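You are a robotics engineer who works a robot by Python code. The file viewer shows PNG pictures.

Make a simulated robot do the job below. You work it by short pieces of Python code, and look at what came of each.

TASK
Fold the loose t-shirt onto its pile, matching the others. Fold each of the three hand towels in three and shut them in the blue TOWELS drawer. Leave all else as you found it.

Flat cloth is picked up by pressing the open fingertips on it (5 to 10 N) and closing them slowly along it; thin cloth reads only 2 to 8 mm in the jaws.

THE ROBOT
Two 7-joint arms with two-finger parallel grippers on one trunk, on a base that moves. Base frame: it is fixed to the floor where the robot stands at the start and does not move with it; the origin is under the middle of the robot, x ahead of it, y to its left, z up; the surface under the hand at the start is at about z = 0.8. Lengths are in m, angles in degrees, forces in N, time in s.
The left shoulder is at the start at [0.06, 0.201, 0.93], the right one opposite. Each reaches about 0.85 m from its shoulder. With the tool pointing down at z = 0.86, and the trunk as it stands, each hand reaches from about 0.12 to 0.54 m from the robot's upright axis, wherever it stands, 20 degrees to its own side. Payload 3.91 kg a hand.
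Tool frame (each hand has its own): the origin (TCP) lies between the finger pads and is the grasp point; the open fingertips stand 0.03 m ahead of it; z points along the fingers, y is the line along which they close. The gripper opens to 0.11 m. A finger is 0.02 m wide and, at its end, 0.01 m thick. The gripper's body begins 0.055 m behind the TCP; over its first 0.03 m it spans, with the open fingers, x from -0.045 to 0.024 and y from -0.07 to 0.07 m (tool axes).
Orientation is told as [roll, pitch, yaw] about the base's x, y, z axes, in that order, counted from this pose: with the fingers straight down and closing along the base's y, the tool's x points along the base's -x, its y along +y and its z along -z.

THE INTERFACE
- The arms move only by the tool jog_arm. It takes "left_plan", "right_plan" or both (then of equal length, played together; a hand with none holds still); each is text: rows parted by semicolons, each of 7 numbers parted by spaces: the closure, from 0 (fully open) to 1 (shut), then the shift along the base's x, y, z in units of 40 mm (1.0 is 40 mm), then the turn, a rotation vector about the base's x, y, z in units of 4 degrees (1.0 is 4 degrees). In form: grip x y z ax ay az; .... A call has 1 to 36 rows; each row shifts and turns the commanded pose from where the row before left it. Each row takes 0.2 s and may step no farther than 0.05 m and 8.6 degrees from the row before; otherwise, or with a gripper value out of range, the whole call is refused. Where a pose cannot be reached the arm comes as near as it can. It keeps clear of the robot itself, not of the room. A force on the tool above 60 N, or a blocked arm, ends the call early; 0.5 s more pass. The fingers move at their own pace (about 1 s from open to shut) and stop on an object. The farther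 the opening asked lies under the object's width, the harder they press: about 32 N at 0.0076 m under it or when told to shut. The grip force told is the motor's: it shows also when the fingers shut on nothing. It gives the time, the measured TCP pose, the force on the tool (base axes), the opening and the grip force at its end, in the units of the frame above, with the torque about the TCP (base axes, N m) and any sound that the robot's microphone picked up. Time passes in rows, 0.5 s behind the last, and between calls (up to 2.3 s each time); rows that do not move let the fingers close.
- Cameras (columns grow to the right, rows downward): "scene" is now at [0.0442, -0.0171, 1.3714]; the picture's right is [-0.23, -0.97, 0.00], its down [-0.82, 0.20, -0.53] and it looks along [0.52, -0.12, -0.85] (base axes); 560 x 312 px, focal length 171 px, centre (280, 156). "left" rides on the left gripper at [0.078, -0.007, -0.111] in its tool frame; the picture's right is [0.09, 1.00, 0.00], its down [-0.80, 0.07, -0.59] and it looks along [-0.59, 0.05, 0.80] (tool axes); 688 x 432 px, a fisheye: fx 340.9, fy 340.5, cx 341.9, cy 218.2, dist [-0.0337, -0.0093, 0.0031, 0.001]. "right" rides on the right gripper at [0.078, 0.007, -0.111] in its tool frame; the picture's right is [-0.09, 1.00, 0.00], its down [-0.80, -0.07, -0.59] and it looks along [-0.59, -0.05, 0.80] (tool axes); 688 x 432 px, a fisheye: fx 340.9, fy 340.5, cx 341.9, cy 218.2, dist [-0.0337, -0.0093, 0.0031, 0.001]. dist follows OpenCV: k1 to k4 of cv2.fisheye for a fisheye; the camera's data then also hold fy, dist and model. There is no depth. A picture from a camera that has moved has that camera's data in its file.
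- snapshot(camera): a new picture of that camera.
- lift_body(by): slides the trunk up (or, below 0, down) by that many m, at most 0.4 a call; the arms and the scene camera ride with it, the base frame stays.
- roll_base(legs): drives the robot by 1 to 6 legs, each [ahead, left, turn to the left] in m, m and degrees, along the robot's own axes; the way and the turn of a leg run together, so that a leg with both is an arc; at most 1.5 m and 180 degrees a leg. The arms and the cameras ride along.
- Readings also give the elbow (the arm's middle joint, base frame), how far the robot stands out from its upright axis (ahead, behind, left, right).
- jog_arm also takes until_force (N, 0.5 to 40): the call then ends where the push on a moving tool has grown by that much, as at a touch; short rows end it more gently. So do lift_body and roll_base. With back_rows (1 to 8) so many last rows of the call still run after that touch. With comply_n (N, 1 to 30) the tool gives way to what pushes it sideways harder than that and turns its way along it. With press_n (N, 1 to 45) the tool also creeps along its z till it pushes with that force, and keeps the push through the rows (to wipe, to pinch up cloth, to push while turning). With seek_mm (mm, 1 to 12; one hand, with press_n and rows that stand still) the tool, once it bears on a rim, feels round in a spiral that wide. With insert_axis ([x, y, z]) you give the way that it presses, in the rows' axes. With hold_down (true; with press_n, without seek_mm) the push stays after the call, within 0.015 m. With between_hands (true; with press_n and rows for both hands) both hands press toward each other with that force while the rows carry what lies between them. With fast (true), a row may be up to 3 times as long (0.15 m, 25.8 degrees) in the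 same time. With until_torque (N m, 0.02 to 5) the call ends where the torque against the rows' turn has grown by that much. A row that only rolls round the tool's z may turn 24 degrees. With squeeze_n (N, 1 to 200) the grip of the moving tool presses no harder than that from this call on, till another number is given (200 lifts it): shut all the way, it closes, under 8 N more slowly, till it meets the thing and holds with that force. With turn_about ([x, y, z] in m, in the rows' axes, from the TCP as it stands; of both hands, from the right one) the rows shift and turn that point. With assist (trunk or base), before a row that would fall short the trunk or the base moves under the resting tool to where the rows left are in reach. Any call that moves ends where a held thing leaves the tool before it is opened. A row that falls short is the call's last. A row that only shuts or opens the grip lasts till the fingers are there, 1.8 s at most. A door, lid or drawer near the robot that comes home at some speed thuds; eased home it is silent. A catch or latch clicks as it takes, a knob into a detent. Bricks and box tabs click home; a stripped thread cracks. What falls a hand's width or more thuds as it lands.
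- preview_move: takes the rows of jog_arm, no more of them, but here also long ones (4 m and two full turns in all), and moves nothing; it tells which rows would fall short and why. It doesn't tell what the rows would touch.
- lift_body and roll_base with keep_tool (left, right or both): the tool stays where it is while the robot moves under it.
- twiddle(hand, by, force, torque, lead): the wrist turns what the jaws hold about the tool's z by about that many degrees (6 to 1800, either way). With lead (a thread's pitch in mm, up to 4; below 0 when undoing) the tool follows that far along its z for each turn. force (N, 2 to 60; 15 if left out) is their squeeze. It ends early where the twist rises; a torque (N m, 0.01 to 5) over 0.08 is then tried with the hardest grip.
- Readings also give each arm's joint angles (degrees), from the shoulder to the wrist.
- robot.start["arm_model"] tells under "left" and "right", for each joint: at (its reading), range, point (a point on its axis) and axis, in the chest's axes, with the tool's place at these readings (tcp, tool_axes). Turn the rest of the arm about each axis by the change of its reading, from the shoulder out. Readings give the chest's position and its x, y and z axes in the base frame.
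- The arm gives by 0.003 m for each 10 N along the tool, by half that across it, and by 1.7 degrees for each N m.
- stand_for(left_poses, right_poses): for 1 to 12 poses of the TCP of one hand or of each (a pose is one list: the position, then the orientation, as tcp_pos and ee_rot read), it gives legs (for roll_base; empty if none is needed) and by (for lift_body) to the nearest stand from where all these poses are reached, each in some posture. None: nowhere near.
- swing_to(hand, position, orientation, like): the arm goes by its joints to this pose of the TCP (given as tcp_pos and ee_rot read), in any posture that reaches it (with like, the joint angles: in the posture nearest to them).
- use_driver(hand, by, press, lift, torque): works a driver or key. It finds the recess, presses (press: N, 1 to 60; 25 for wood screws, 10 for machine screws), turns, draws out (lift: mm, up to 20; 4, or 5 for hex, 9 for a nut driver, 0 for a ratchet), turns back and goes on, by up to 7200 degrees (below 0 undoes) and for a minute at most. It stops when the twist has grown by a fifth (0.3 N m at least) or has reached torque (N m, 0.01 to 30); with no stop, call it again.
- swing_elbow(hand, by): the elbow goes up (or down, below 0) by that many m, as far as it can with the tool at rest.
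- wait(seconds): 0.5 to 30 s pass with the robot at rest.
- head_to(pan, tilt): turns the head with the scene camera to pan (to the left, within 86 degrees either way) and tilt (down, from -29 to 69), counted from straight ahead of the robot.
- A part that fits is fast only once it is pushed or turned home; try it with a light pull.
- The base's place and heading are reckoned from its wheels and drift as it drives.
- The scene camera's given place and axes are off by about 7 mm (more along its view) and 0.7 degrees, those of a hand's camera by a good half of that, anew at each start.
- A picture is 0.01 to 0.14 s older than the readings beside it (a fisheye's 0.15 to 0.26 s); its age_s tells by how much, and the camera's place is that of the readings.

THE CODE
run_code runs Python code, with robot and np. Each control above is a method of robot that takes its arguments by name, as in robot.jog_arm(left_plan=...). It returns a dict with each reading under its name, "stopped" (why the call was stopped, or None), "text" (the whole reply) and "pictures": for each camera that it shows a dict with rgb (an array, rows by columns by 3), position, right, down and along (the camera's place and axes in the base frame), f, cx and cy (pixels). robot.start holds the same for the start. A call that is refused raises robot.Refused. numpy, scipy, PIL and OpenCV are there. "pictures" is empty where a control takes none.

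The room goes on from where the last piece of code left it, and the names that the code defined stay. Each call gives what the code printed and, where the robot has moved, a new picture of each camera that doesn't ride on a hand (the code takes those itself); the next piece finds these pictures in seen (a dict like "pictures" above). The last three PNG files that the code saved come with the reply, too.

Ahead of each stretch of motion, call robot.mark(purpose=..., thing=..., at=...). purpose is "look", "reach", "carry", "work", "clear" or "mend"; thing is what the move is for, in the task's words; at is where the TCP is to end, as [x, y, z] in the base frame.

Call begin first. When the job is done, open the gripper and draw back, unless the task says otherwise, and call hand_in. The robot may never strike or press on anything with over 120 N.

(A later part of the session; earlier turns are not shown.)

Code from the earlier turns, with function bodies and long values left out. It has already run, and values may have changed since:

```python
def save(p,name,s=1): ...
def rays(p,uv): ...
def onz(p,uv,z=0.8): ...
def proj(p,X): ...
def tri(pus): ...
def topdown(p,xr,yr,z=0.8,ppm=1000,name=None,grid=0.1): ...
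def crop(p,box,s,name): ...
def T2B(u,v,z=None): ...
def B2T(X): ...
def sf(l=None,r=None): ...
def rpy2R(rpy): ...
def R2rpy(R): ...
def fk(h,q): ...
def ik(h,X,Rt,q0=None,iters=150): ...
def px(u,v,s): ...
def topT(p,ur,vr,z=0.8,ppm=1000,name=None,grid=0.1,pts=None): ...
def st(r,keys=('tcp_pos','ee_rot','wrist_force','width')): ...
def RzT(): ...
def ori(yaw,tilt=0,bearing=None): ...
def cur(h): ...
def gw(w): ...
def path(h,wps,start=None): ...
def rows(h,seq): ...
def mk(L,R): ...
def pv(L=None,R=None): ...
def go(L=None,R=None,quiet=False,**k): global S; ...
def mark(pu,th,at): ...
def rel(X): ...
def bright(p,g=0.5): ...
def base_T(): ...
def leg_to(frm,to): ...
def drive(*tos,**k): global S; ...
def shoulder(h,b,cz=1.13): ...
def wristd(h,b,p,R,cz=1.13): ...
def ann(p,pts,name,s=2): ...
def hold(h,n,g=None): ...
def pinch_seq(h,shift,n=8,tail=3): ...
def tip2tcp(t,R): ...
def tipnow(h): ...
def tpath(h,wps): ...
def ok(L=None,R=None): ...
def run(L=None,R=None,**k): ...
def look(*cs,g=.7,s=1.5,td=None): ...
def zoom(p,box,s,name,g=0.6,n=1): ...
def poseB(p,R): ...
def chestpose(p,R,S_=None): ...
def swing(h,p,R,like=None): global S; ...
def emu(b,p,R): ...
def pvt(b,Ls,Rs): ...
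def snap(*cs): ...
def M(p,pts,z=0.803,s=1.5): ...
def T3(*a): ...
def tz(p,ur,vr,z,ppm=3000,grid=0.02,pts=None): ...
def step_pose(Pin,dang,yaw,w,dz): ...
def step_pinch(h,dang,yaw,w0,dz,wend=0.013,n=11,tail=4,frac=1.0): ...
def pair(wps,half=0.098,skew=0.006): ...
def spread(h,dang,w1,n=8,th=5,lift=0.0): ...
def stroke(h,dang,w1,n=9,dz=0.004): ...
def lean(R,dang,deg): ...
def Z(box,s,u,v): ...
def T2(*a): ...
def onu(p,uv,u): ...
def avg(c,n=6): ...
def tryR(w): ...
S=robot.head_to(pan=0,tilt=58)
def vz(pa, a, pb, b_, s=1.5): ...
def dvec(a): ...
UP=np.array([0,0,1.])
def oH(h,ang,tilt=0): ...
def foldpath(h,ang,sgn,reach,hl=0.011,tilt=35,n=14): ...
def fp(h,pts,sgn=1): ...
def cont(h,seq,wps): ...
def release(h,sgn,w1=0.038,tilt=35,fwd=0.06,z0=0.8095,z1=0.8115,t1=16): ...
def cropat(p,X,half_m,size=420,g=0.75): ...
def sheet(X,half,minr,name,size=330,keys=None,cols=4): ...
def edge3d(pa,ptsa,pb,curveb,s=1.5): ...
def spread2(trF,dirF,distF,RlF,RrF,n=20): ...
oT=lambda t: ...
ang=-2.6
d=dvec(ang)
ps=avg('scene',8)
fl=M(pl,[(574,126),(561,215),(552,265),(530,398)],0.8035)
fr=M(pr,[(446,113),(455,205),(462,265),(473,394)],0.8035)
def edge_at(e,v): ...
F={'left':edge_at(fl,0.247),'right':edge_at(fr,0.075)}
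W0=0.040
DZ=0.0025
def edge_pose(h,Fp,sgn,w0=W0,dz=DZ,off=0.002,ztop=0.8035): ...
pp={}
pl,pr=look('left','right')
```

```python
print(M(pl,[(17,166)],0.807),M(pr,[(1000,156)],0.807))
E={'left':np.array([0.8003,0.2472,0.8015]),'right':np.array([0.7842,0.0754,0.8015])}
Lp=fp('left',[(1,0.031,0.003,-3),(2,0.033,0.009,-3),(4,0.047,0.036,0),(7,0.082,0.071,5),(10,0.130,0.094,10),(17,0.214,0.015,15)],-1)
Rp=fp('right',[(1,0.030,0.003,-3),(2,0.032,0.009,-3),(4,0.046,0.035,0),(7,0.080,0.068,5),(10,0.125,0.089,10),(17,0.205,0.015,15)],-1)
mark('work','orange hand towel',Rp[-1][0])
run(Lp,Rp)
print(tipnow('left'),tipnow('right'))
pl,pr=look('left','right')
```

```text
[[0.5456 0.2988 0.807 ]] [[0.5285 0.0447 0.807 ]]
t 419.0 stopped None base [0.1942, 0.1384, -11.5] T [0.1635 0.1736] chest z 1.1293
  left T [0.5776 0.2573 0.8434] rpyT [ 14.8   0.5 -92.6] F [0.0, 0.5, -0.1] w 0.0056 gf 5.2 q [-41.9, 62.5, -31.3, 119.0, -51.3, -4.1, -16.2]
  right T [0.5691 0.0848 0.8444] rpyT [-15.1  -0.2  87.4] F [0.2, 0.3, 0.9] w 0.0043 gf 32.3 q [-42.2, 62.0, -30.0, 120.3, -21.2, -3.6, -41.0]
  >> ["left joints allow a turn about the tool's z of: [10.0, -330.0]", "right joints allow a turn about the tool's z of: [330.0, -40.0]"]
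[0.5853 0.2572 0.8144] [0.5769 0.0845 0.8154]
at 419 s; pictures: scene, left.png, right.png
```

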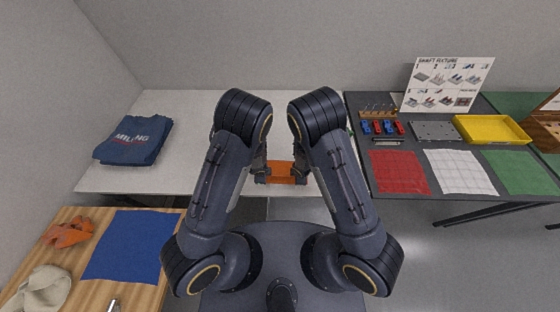

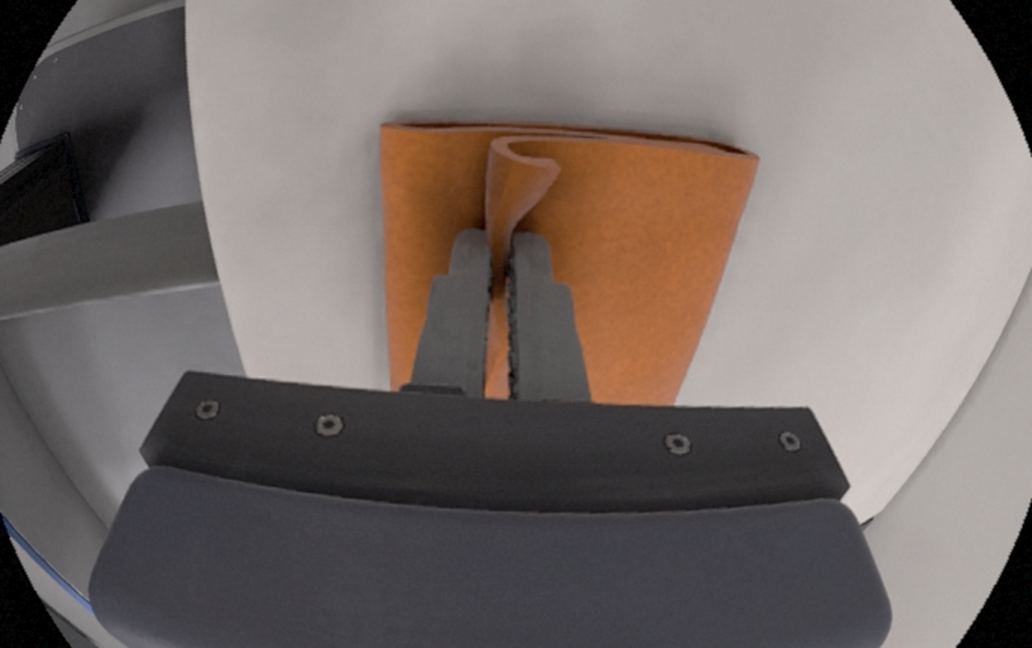

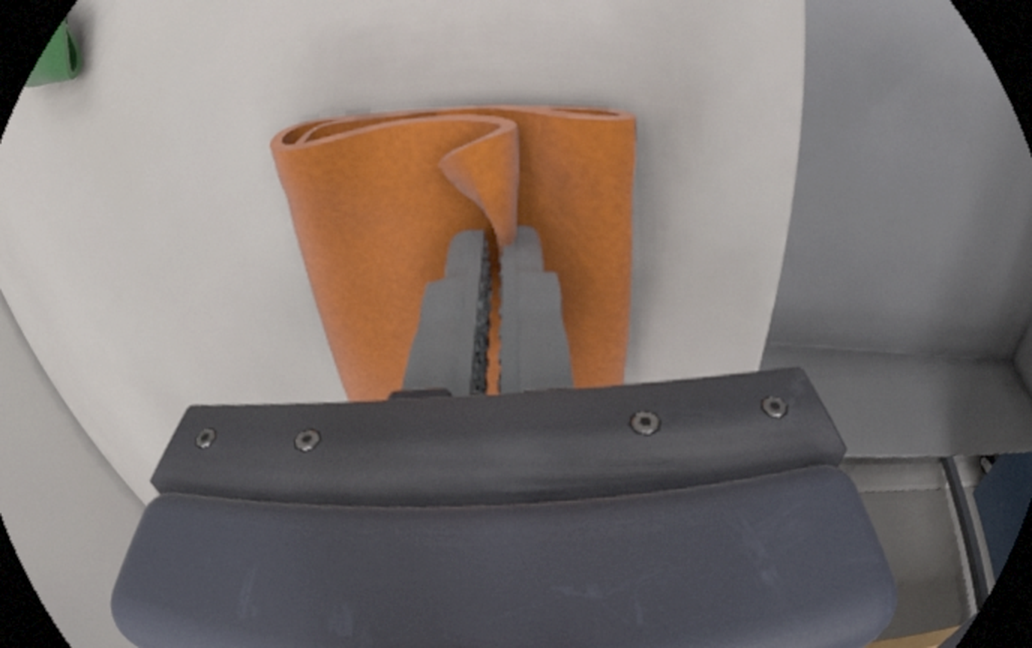

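```python
print('L',M(pl,[(759,157),(715,290),(382,126),(387,300)],0.808)); print('R',M(pr,[(271,146),(320,310),(636,118),(630,300)],0.808))
print(B2T(S['left_elbow']),B2T(S['right_elbow']))
pp={}
for h,ve in (('left',0.285),('right',0.052)):
    s=release(h,-1,w1=0.04,tilt=15,fwd=0.06,z0=0.8140,z1=0.8150,t1=6)
    ya=-92.6 if h=='left' else 87.4
    pp[h]=cont(h,s,[(5,(0.555,(ve+s[-1][0][1])/2,0.865),ori(ya*0.66-0.8,0),None),(14,(0.605,ve,0.87),ori(-2.6,0),gw(0.05))])
pv(pp['left'],pp['right'])
```

```text
L [[0.6864 0.292  0.808 ]
 [0.6809 0.2321 0.808 ]
 [0.5519 0.3019 0.808 ]
 [0.5492 0.2433 0.808 ]]
R [[0.6617 0.0391 0.808 ]
 [0.6654 0.1137 0.808 ]
 [0.5332 0.043  0.808 ]
 [0.5368 0.104  0.808 ]]
[0.4482 0.238  1.345 ] [0.4453 0.1039 1.347 ]
PREVIEW every row is in reach
at 419 s; pictures: scene
```

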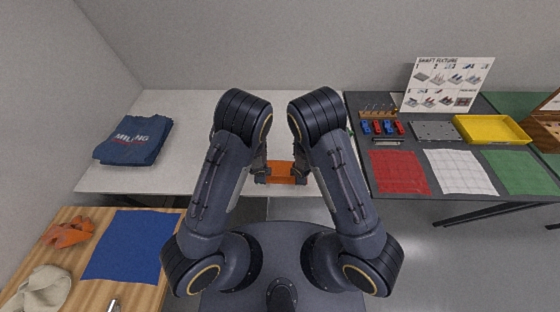

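```python
mark('clear','orange hand towel',pp['right'][-1][0])
run(pp['left'],pp['right'])
print(B2T(S['left_elbow']),B2T(S['right_elbow']))
pl=avg('left',3); pr=avg('right',3)
save(bright(pl,.7),'left.png',1.5); save(bright(pr,.7),'right.png',1.5)
```

```text
t 424.5 stopped None base [0.1942, 0.1384, -11.5] T [0.1635 0.1736] chest z 1.1291
  left T [0.6047 0.2857 0.9003] rpyT [-0.1  0.2 -2.8] F [-0.3, 0.7, 0.3] w 0.0484 gf 0.1 q [-24.0, 48.7, -17.1, 106.8, -13.2, 30.8, 21.2]
  right T [0.606  0.0529 0.8995] rpyT [ 0.1  0.3 -2.8] F [0.3, 0.4, 0.4] w 0.0502 gf 0.1 q [-35.4, 53.3, -33.0, 106.2, 12.7, 31.1, 4.4]
  >> ["left joints allow a turn about the tool's z of: [230.0, -210.0]", "right joints allow a turn about the tool's z of: [210.0, -230.0]"]
[0.4571 0.3519 1.375 ] [0.4443 0.0476 1.373 ]
at 424 s; pictures: scene, left.png, right.png
```

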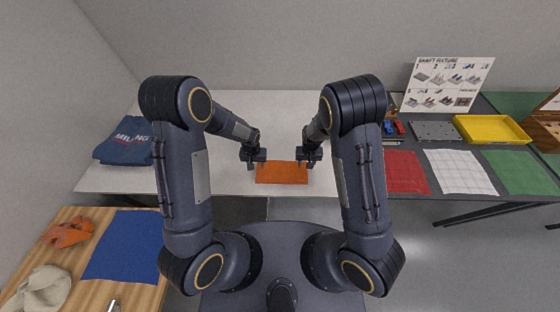

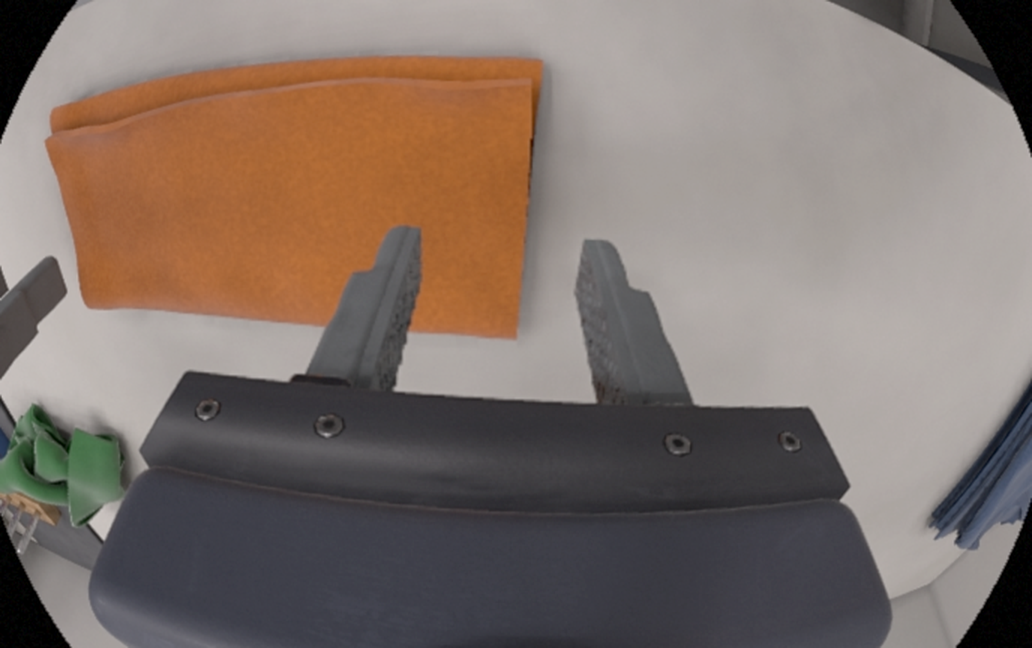

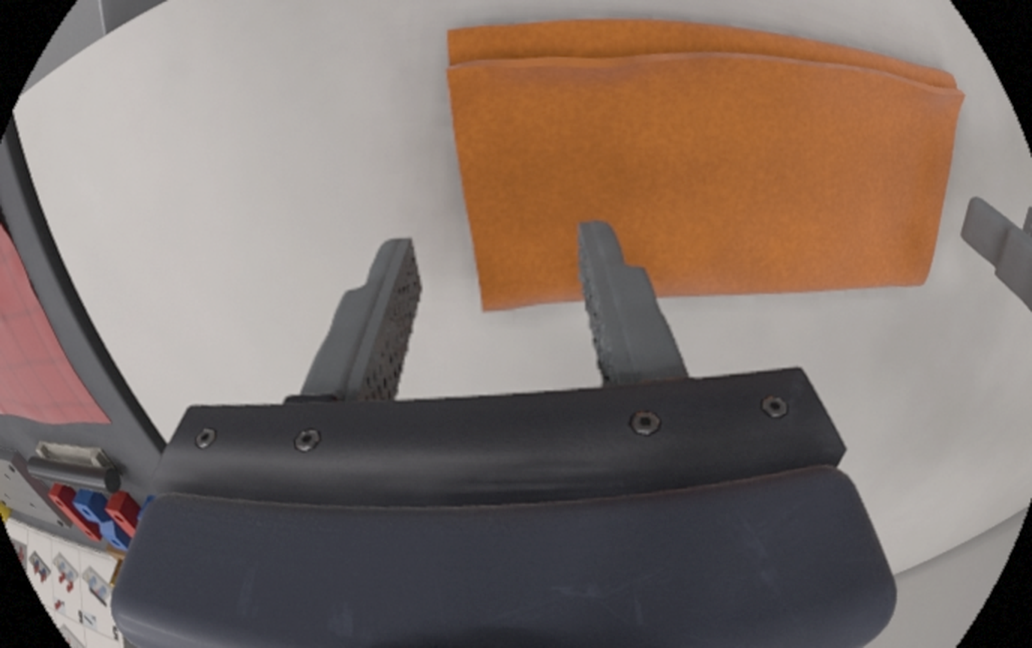

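```python
el=M(pl,[(543,61),(535,140),(527,220),(517,338)],0.807); er=M(pr,[(448,31),(455,110),(468,205),(484,311)],0.807); print(el,er)
print('hem',M(pl,[(531,80),(400,78)],0.812),M(pr,[(448,68),(600,56)],0.812))
print('width',np.linalg.norm(el[0]-el[3]),np.linalg.norm(er[0]-er[3]),'length',np.linalg.norm(el.mean(0)-er.mean(0)))
cl=(el[0]+el[3])/2; cr=(er[0]+er[3])/2; a2=np.degrees(np.arctan2(*(cl-cr)[[1,0]]))-90; print(cl,cr,a2)
W1=0.056; DZ1=0.008
def end_pose(h,c,a2,w0=W1,dz=DZ1,off=0.004,ztop=0.8085):
    dang=a2-90 if h=='left' else a2+90
    Pin=c+dvec(dang)*(w0-off); Pin[2]=ztop
    return step_pose(Pin,dang,a2,w0,dz)
pp={}
for h,c in (('left',cl),('right',cr)):
    t,R=end_pose(h,c,a2); pp[h]=tpath(h,[(6,t+UP*0.007,R,gw(W1))])
mark('reach','orange hand towel',pp['right'][-1][0])
run(pp['left'],pp['right'],quiet=True)
go(hold('left',6),hold('right',6),press_n=8)
print(tipnow('left'),tipnow('right'))
pl,pr=look('left','right')
```

```text
[[0.5478 0.2993 0.807 ]
 [0.5816 0.2979 0.807 ]
 [0.6183 0.2964 0.807 ]
 [0.6833 0.2947 0.807 ]] [[0.535  0.0424 0.807 ]
 [0.5683 0.0395 0.807 ]
 [0.611  0.0374 0.807 ]
 [0.6667 0.035  0.807 ]]
hem [[0.5553 0.2948 0.812 ]
 [0.5546 0.244  0.812 ]] [[0.5498 0.0405 0.812 ]
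 [0.5525 0.0987 0.812 ]]
width 0.13562872700760273 0.13197932073642504 length 0.2587805129281301
[0.6155 0.297  0.807 ] [0.6008 0.0387 0.807 ] -3.2573099503242418
t 427.6 stopped None base [0.1942, 0.1384, -11.5] T [0.1635 0.1736] chest z 1.1293
  left T [0.6141 0.2755 0.8346] rpyT [-7.5 -0.5 -3.2] F [-1.0, 1.2, 7.8] w 0.0554 gf 0.0 q [-12.8, 57.4, -10.0, 103.4, -11.1, 21.3, 14.8]
  right T [0.6018 0.0592 0.8346] rpyT [ 7.7 -0.2 -2.9] F [-0.3, -0.4, 6.0] w 0.0563 gf 0.0 q [-20.9, 58.4, -20.9, 106.3, 16.6, 19.2, -4.0]
  >> ["left joints allow a turn about the tool's z of: [230.0, -220.0]", "right joints allow a turn about the tool's z of: [220.0, -240.0]"]
[0.6141 0.2716 0.8049] [0.6021 0.0633 0.8049]
at 428 s; pictures: scene, left.png, right.png
```

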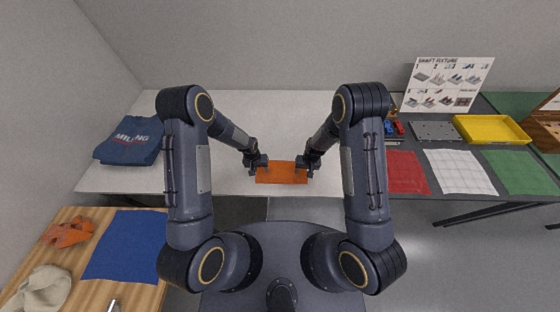

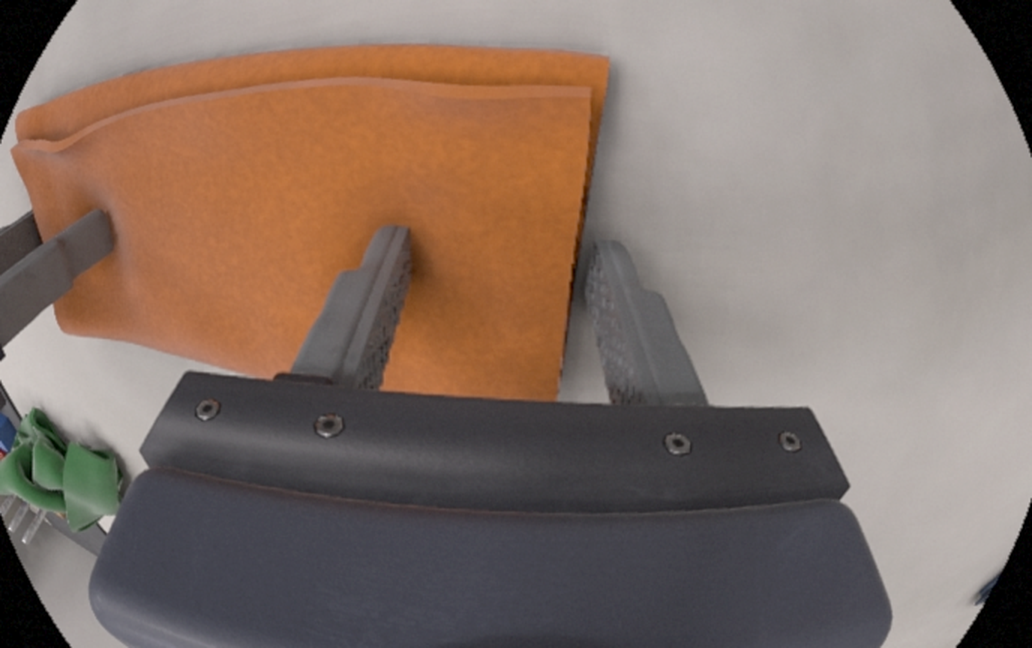

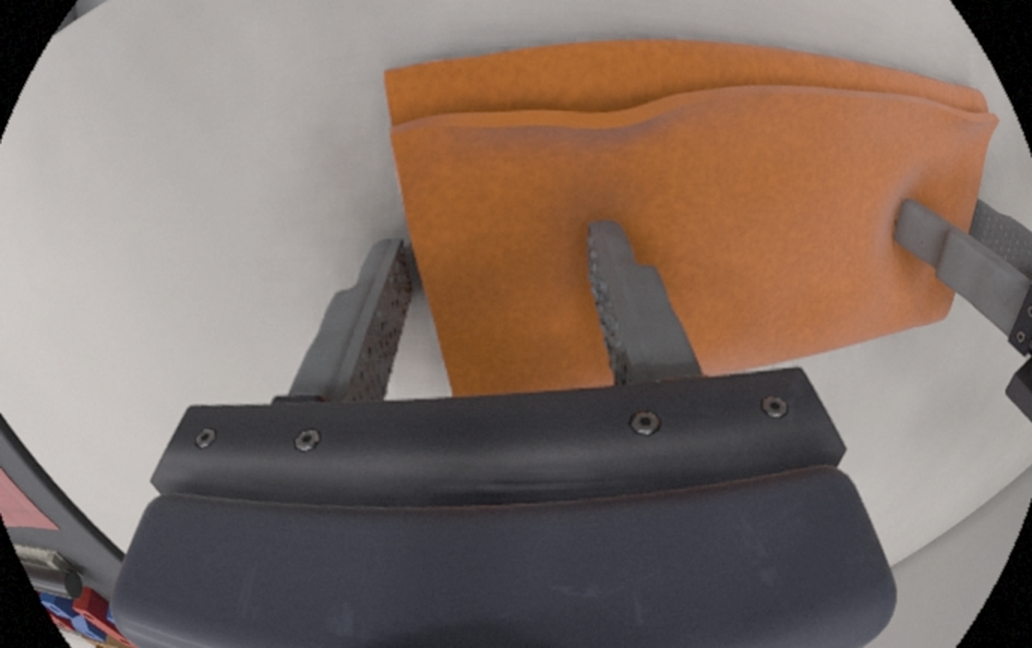

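```python
mark('carry','orange hand towel',cur('right')[0]+[0,0.018,0])
go(step_pinch('left',a2-90,a2,W1,DZ1,wend=0.018,n=11,tail=3),step_pinch('right',a2+90,a2,W1,DZ1,wend=0.018,n=11,tail=3))
print(tipnow('left'),tipnow('right'))
pl,pr=look('left','right')
```

```text
t 430.6 stopped None base [0.1942, 0.1384, -11.5] T [0.1635 0.1736] chest z 1.1292
  left T [0.6142 0.2615 0.8349] rpyT [-17.5  -0.1  -3.2] F [-0.1, 2.0, 9.3] w 0.0101 gf 30.6 q [-1.2, 56.9, 0.7, 103.0, -8.9, 21.1, 7.1]
  right T [0.603  0.0738 0.836 ] rpyT [17.7 -0.2 -3.2] F [0.4, -0.7, 10.4] w 0.0104 gf 32.4 q [-8.7, 56.1, -9.5, 106.6, 18.2, 17.5, -11.4]
  >> ["left joints allow a turn about the tool's z of: [220.0, -220.0]", "right joints allow a turn about the tool's z of: [220.0, -230.0]"]
[0.6137 0.2525 0.8063] [0.6036 0.0829 0.8074]
at 431 s; pictures: scene, left.png, right.png
```

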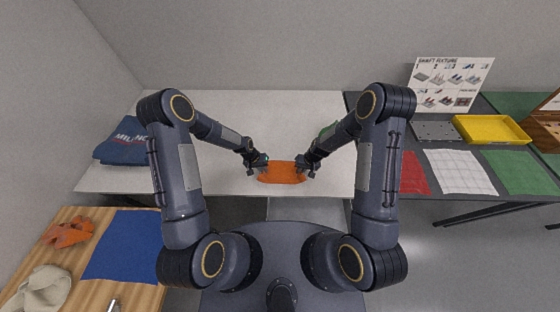

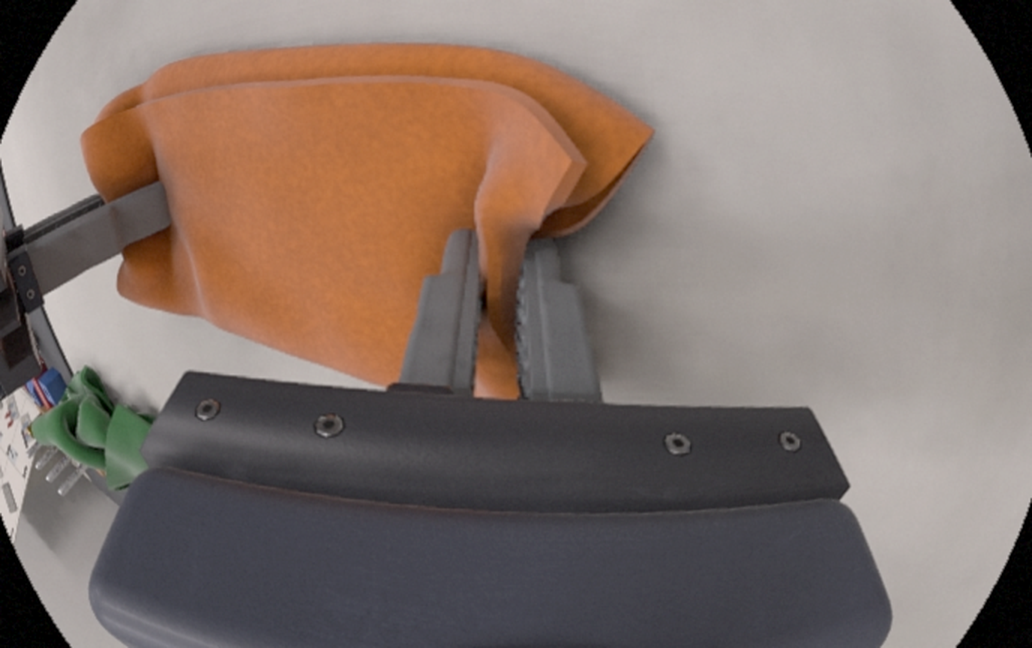

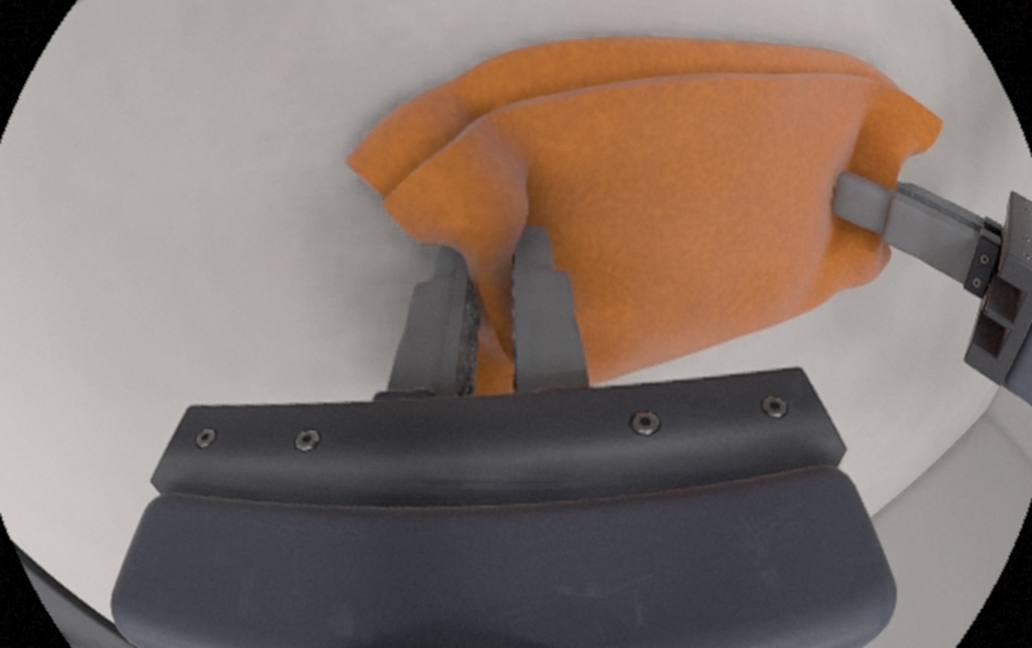

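```python
def oE(a,t): return ori(a,t,a-90),ori(a,t,a+90)
m=(tipnow('left')+tipnow('right'))/2
Ll,Rr=pair([(2,m+UP*0.012,90+a2,*oE(a2,16),0.0845),(7,m+UP*0.06,90+a2*0.5,*oE(a2*0.5,9),0.0845)])
mark('carry','orange hand towel',Rr[-1][0])
run(Ll,Rr)
pl,pr=look('left','right')
ps=avg('scene',6); zoom(ps,(240,130,320,195),12,'scene.png')
```

```text
t 432.6 stopped None base [0.1942, 0.1384, -11.5] T [0.1635 0.1736] chest z 1.1291
  left T [0.6107 0.2555 0.894 ] rpyT [-8.8  0.4 -1.6] F [-0.6, -0.2, -0.5] w 0.0095 gf 28.4 q [-16.5, 49.3, -8.4, 105.2, -9.5, 28.8, 18.2]
  right T [0.6052 0.0791 0.8935] rpyT [ 8.7  0.2 -1.9] F [0.2, 0.7, 0.1] w 0.0099 gf 30.6 q [-27.3, 51.0, -23.0, 106.8, 14.3, 27.6, 0.6]
  >> ["left joints allow a turn about the tool's z of: [230.0, -210.0]", "right joints allow a turn about the tool's z of: [210.0, -230.0]"]
at 433 s; pictures: scene, left.png, right.png, scene.png
```

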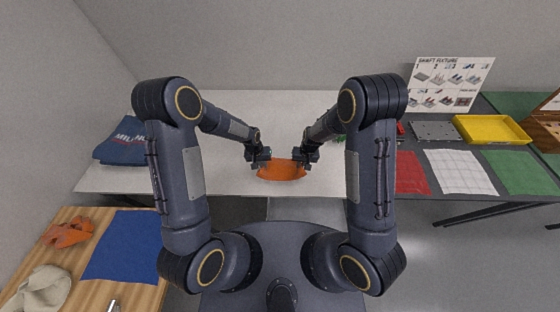

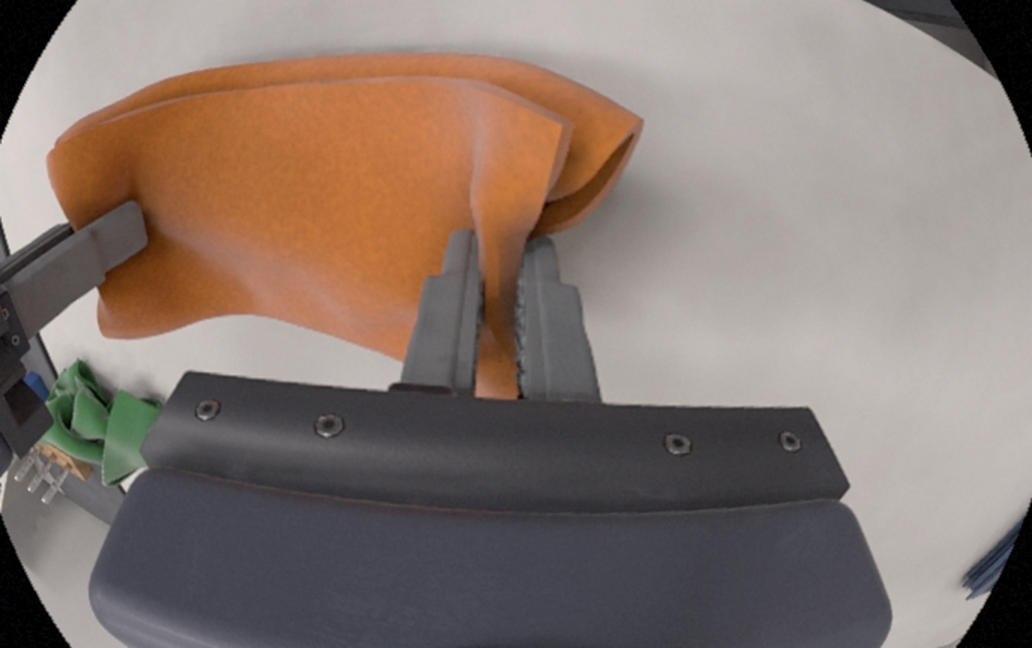

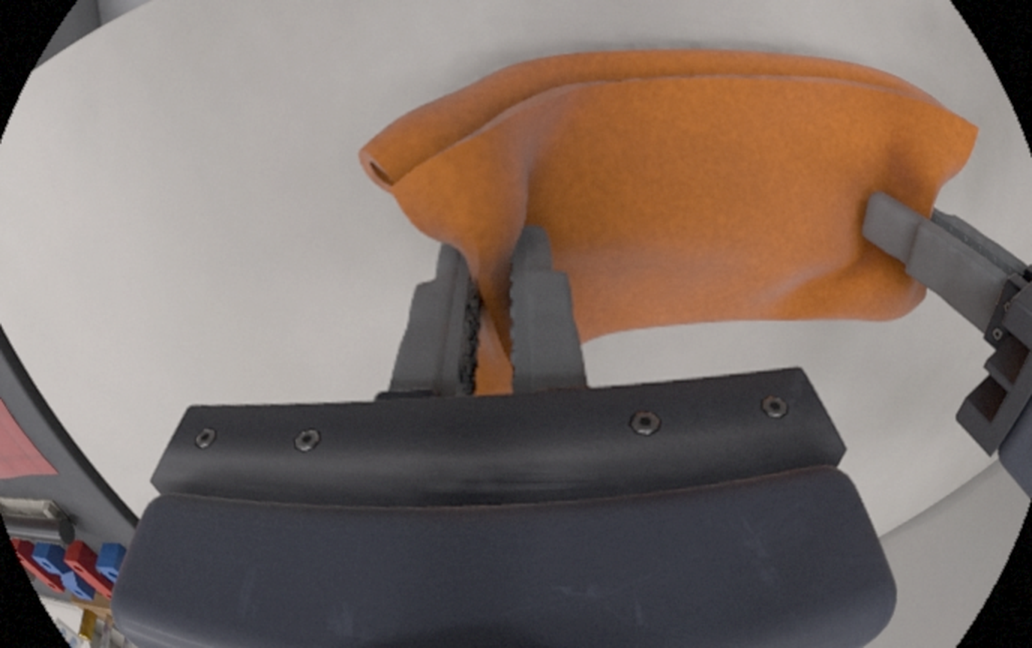

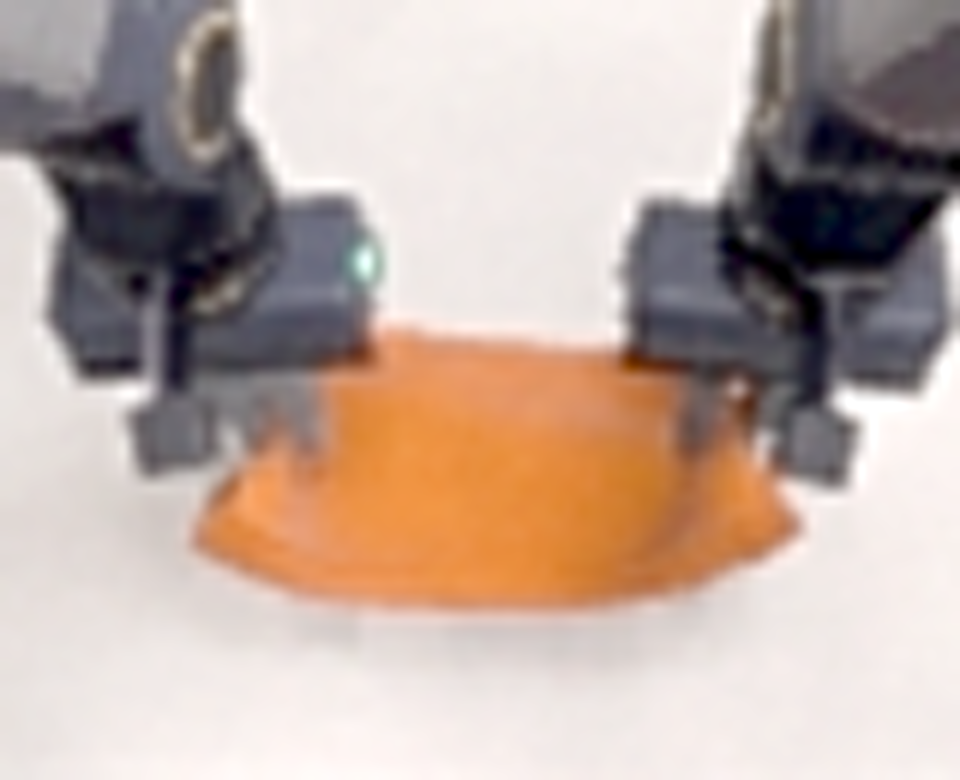

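```python
print(T3((pl,(260,316),1.5),(pr,(720,321),1.5)),T3((pl,(330,57),1.5),(pr,(760,53),1.5)))
mark('carry','orange hand towel',(0.41,-0.045,0.894))
drive((-0.03,0.05,0))
pl=avg('left',2); pr=avg('right',2); ps=avg('scene',4)
save(bright(pl,.7),'left.png',1.5); save(bright(pr,.7),'right.png',1.5)
topT(bright(ps,.7),(0.1,0.7),(-0.3,0.4),z=0.767,ppm=1200,grid=0.05,name='scene.png')
```

```text
(array([0.6398, 0.1601, 0.8739]), array([0.0004, 0.0004])) (array([0.5471, 0.1872, 0.8478]), array([0.0005, 0.0005]))
t 434.7 stopped None base [-0.0284, 0.0583, -11.5] T [-0.0392  0.0516] chest z 1.1291
  left T [0.4118 0.1325 0.8933] rpyT [-8.8  0.4 -1.7] F [-0.3, 0.1, -0.4] w 0.0095 gf 29.0 q [-16.5, 49.4, -8.5, 105.1, -9.5, 28.7, 18.2]
  right T [ 0.4068 -0.044   0.8934] rpyT [ 8.7  0.1 -1.9] F [0.4, 0.7, 0.1] w 0.0099 gf 30.4 q [-27.2, 51.0, -23.0, 106.7, 14.3, 27.5, 0.6]
at 435 s; pictures: scene, left.png, right.png, scene.png
```

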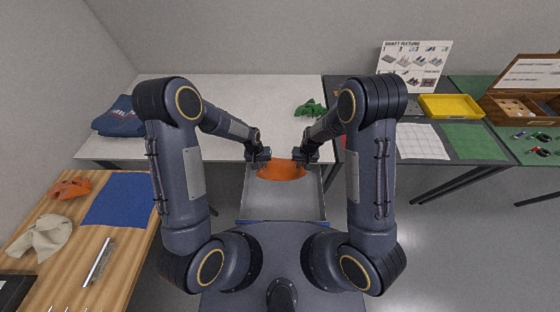

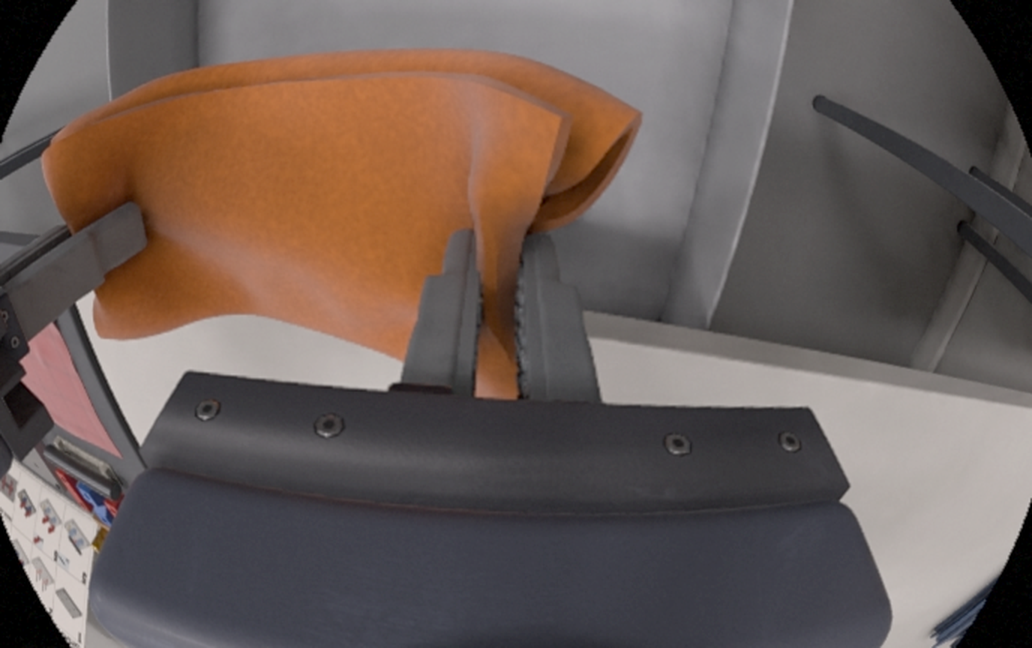

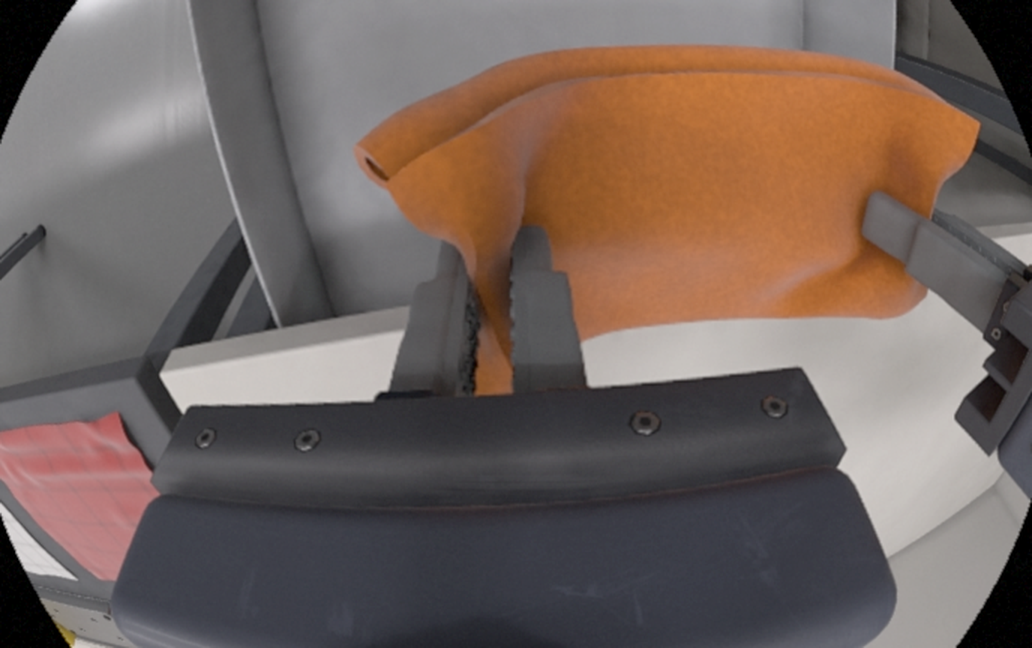

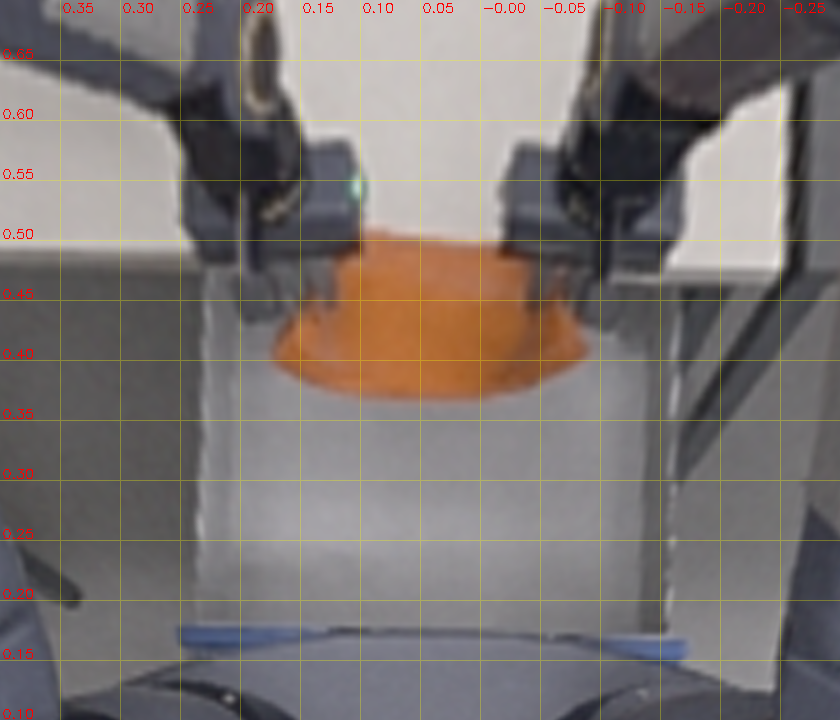

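```python
wl=M(pl,[(792,5),(760,170),(709,326)],0.767); wr=M(pr,[(190,5),(228,180),(277,324)],0.767); print(wl,wr)
te=np.r_[M(pl,[(600,337),(900,384)],0.8),M(pr,[(165,373),(400,330)],0.8)]; print(te)
print(tipnow('left'),tipnow('right'))
```

```text
[[0.3059 0.2388 0.767 ]
 [0.3921 0.2377 0.767 ]
 [0.4863 0.2339 0.767 ]] [[ 0.2869 -0.1585  0.767 ]
 [ 0.3823 -0.1623  0.767 ]
 [ 0.4719 -0.166   0.767 ]]
[[ 0.4808  0.1699  0.8   ]
 [ 0.4842  0.3599  0.8   ]
 [ 0.4672 -0.2341  0.8   ]
 [ 0.4702 -0.0891  0.8   ]]
[0.4114 0.1279 0.8637] [ 0.4069 -0.0394  0.8637]
at 435 s; pictures: none, as the robot has not moved
```

```python
def oE2(a,t,f):
    Q=ori(0,f,a)@ori(0).T
    l,r=oE(a,t); return Q@l,Q@r
ad=-1.8
Ll,Rr=pair([(5,(0.410,0.038,0.785),90+ad,*oE2(ad,7,6),0.0838),(9,(0.426,0.036,0.725),90+ad,*oE2(ad,6,11),0.0838),(15,(0.400,0.037,0.674),90+ad,*oE2(ad,6,4),0.0838)])
mark('carry','orange hand towel',Rr[-1][0])
run(Ll,Rr)
print(tipnow('left'),tipnow('right'))
pl,pr=look('left','right')
ps=avg('scene',4); zoom(ps,(230,140,335,230),9,'scene.png')
```

```text
t 438.2 stopped None base [-0.0282, 0.0583, -11.5] T [-0.039   0.0517] chest z 1.1293
  left T [0.4012 0.1239 0.7056] rpyT [-6.4 -4.1 -1.8] F [0.6, -0.6, 5.8] w 0.0095 gf 29.0 q [-14.9, 79.5, -13.7, 96.6, -11.1, 3.2, 21.3]
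  right T [ 0.3974 -0.0494  0.7071] rpyT [ 6.2 -4.2 -1.8] F [1.6, -1.1, 10.8] w 0.0099 gf 30.3 q [-13.9, 78.5, -15.3, 98.5, 14.2, 1.7, -2.7]
  >> ["left joints allow a turn about the tool's z of: [250.0, -230.0]", "right joints allow a turn about the tool's z of: [240.0, -260.0]"]
[0.4033 0.1205 0.6759] [ 0.3997 -0.0463  0.6774]
at 438 s; pictures: scene, left.png, right.png, scene.png
```

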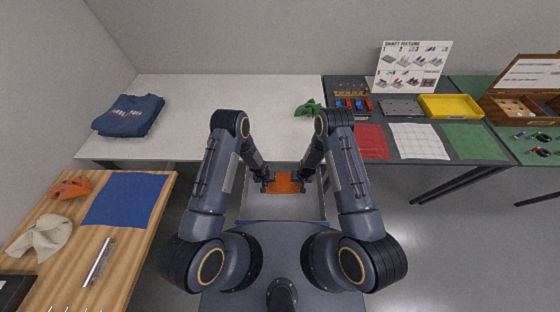

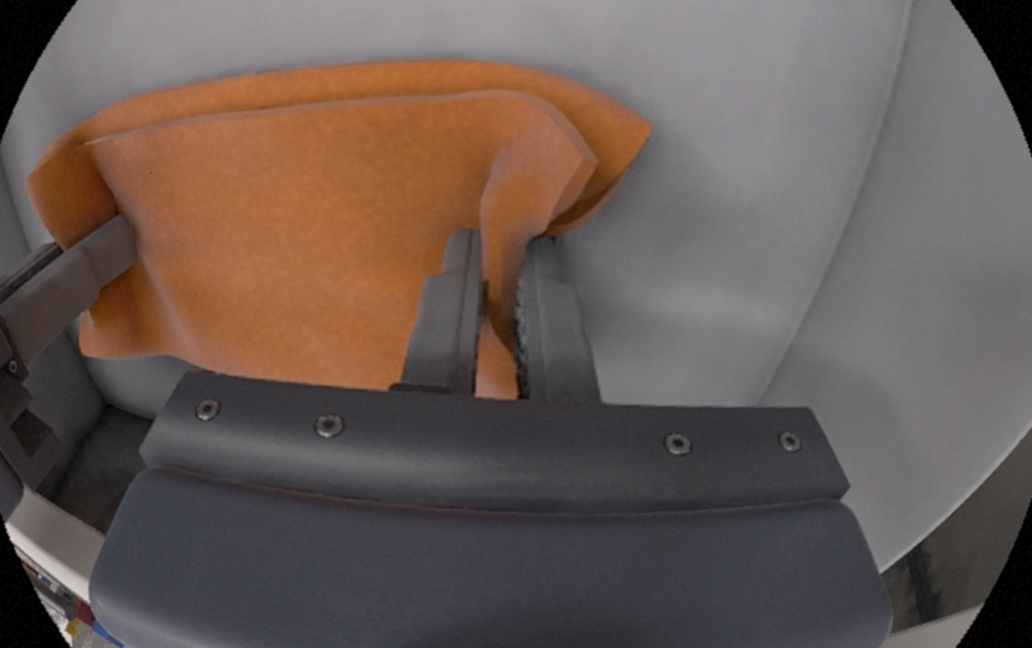

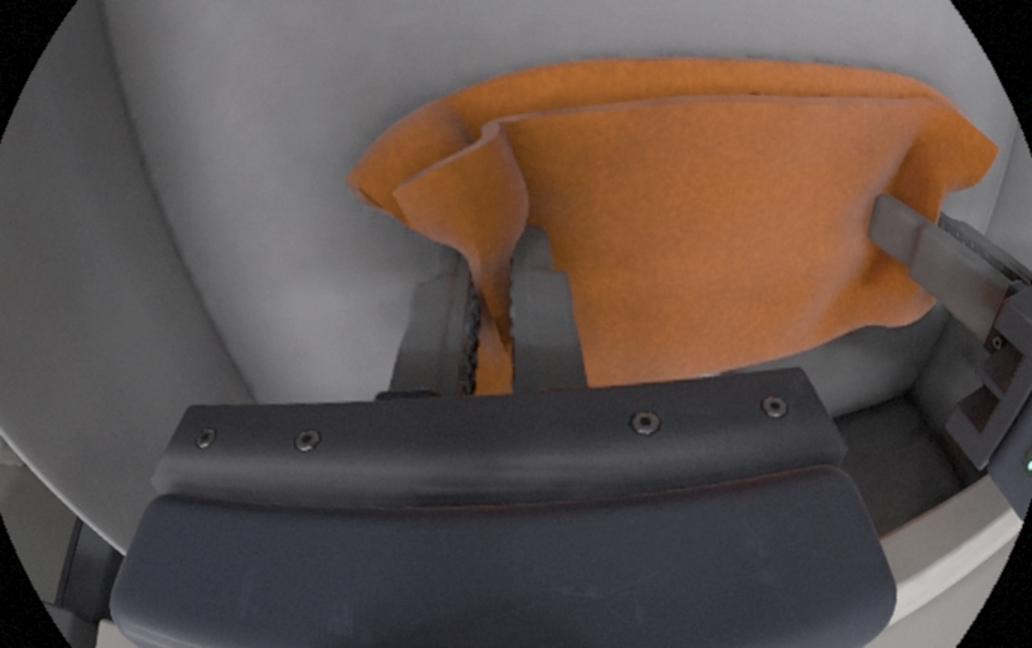

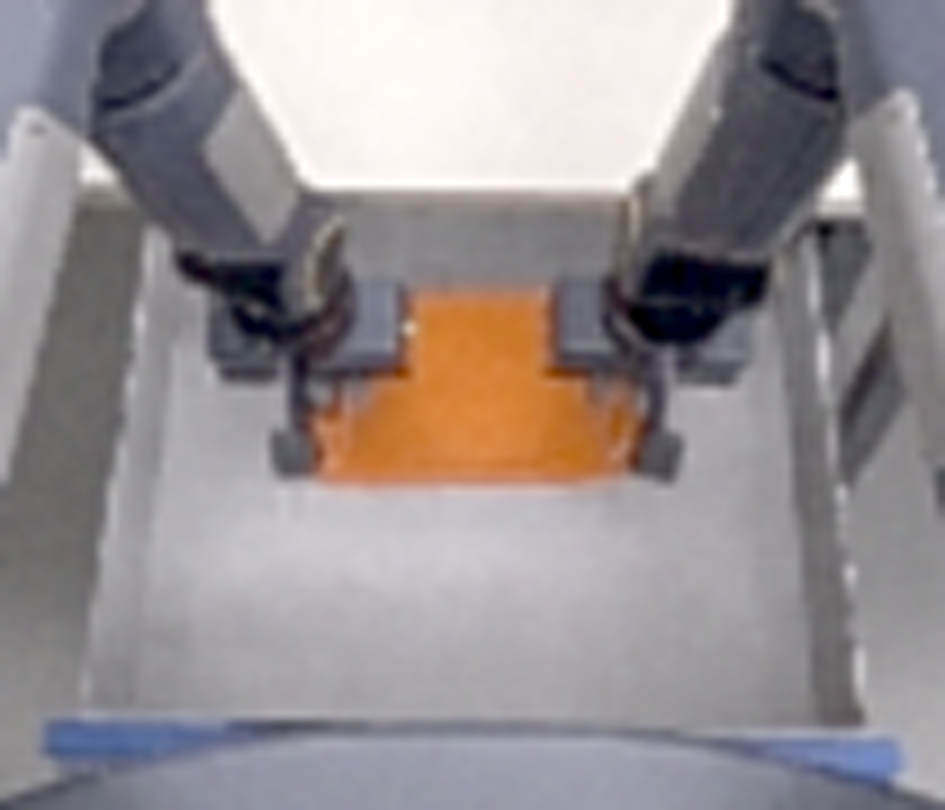

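```python
def end_release(h,a,t0=6,f=4,w1=0.052,n=6,lift=0.003):
    k=0 if h=='left' else 1; out_=dvec(a+90 if h=='left' else a-90); w0=S[h+'_width']
    Pin=tipnow(h)-out_*w0/2; s=[]
    for i in range(1,n+3):
        wc=w0+(w1-w0)*min(1,i/n); wa=w0+(w1-w0)*min(1,max(0,i-1)/n); R=oE2(a,t0*max(0,1-i/4),f)[k]
        s.append((tip2tcp(Pin+out_*wa/2+UP*lift*min(1,i/2),R),R,gw(wc)))
    return s
pp={}
for h,sg in (('left',1),('right',-1)):
    s=end_release(h,ad); t=s[-1][0]+0.03*s[-1][1][:,2]
    pp[h]=cont(h,s,[(3,t+[-0.004,0,0.05],None,None),(8,t+[-0.012,0,0.17],None,None)])
mark('clear','orange hand towel',pp['right'][-1][0])
run(pp['left'],pp['right'])
pl=avg('left',2); pr=avg('right',2)
save(bright(pl,.7),'left.png',1.5); save(bright(pr,.7),'right.png',1.5)
ps=avg('scene',4); zoom(ps,(230,140,335,230),9,'scene.png')
```

```text
t 441.8 stopped None base [-0.0283, 0.0584, -11.5] T [-0.0391  0.0518] chest z 1.1291
  left T [0.3893 0.1421 0.8774] rpyT [ 0.2 -3.7 -1.8] F [-0.6, 0.5, -0.4] w 0.0517 gf 0.1 q [-31.3, 52.9, -21.9, 111.6, -8.9, 20.2, 23.6]
  right T [ 0.383  -0.0678  0.8772] rpyT [-0.3 -3.6 -1.6] F [0.1, 0.0, 0.2] w 0.0526 gf 0.1 q [-36.5, 54.4, -31.6, 113.5, 14.1, 19.3, 3.4]
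  >> ["left joints allow a turn about the tool's z of: [240.0, -190.0]", "right joints allow a turn about the tool's z of: [210.0, -240.0]"]
at 442 s; pictures: scene, left.png, right.png, scene.png
```

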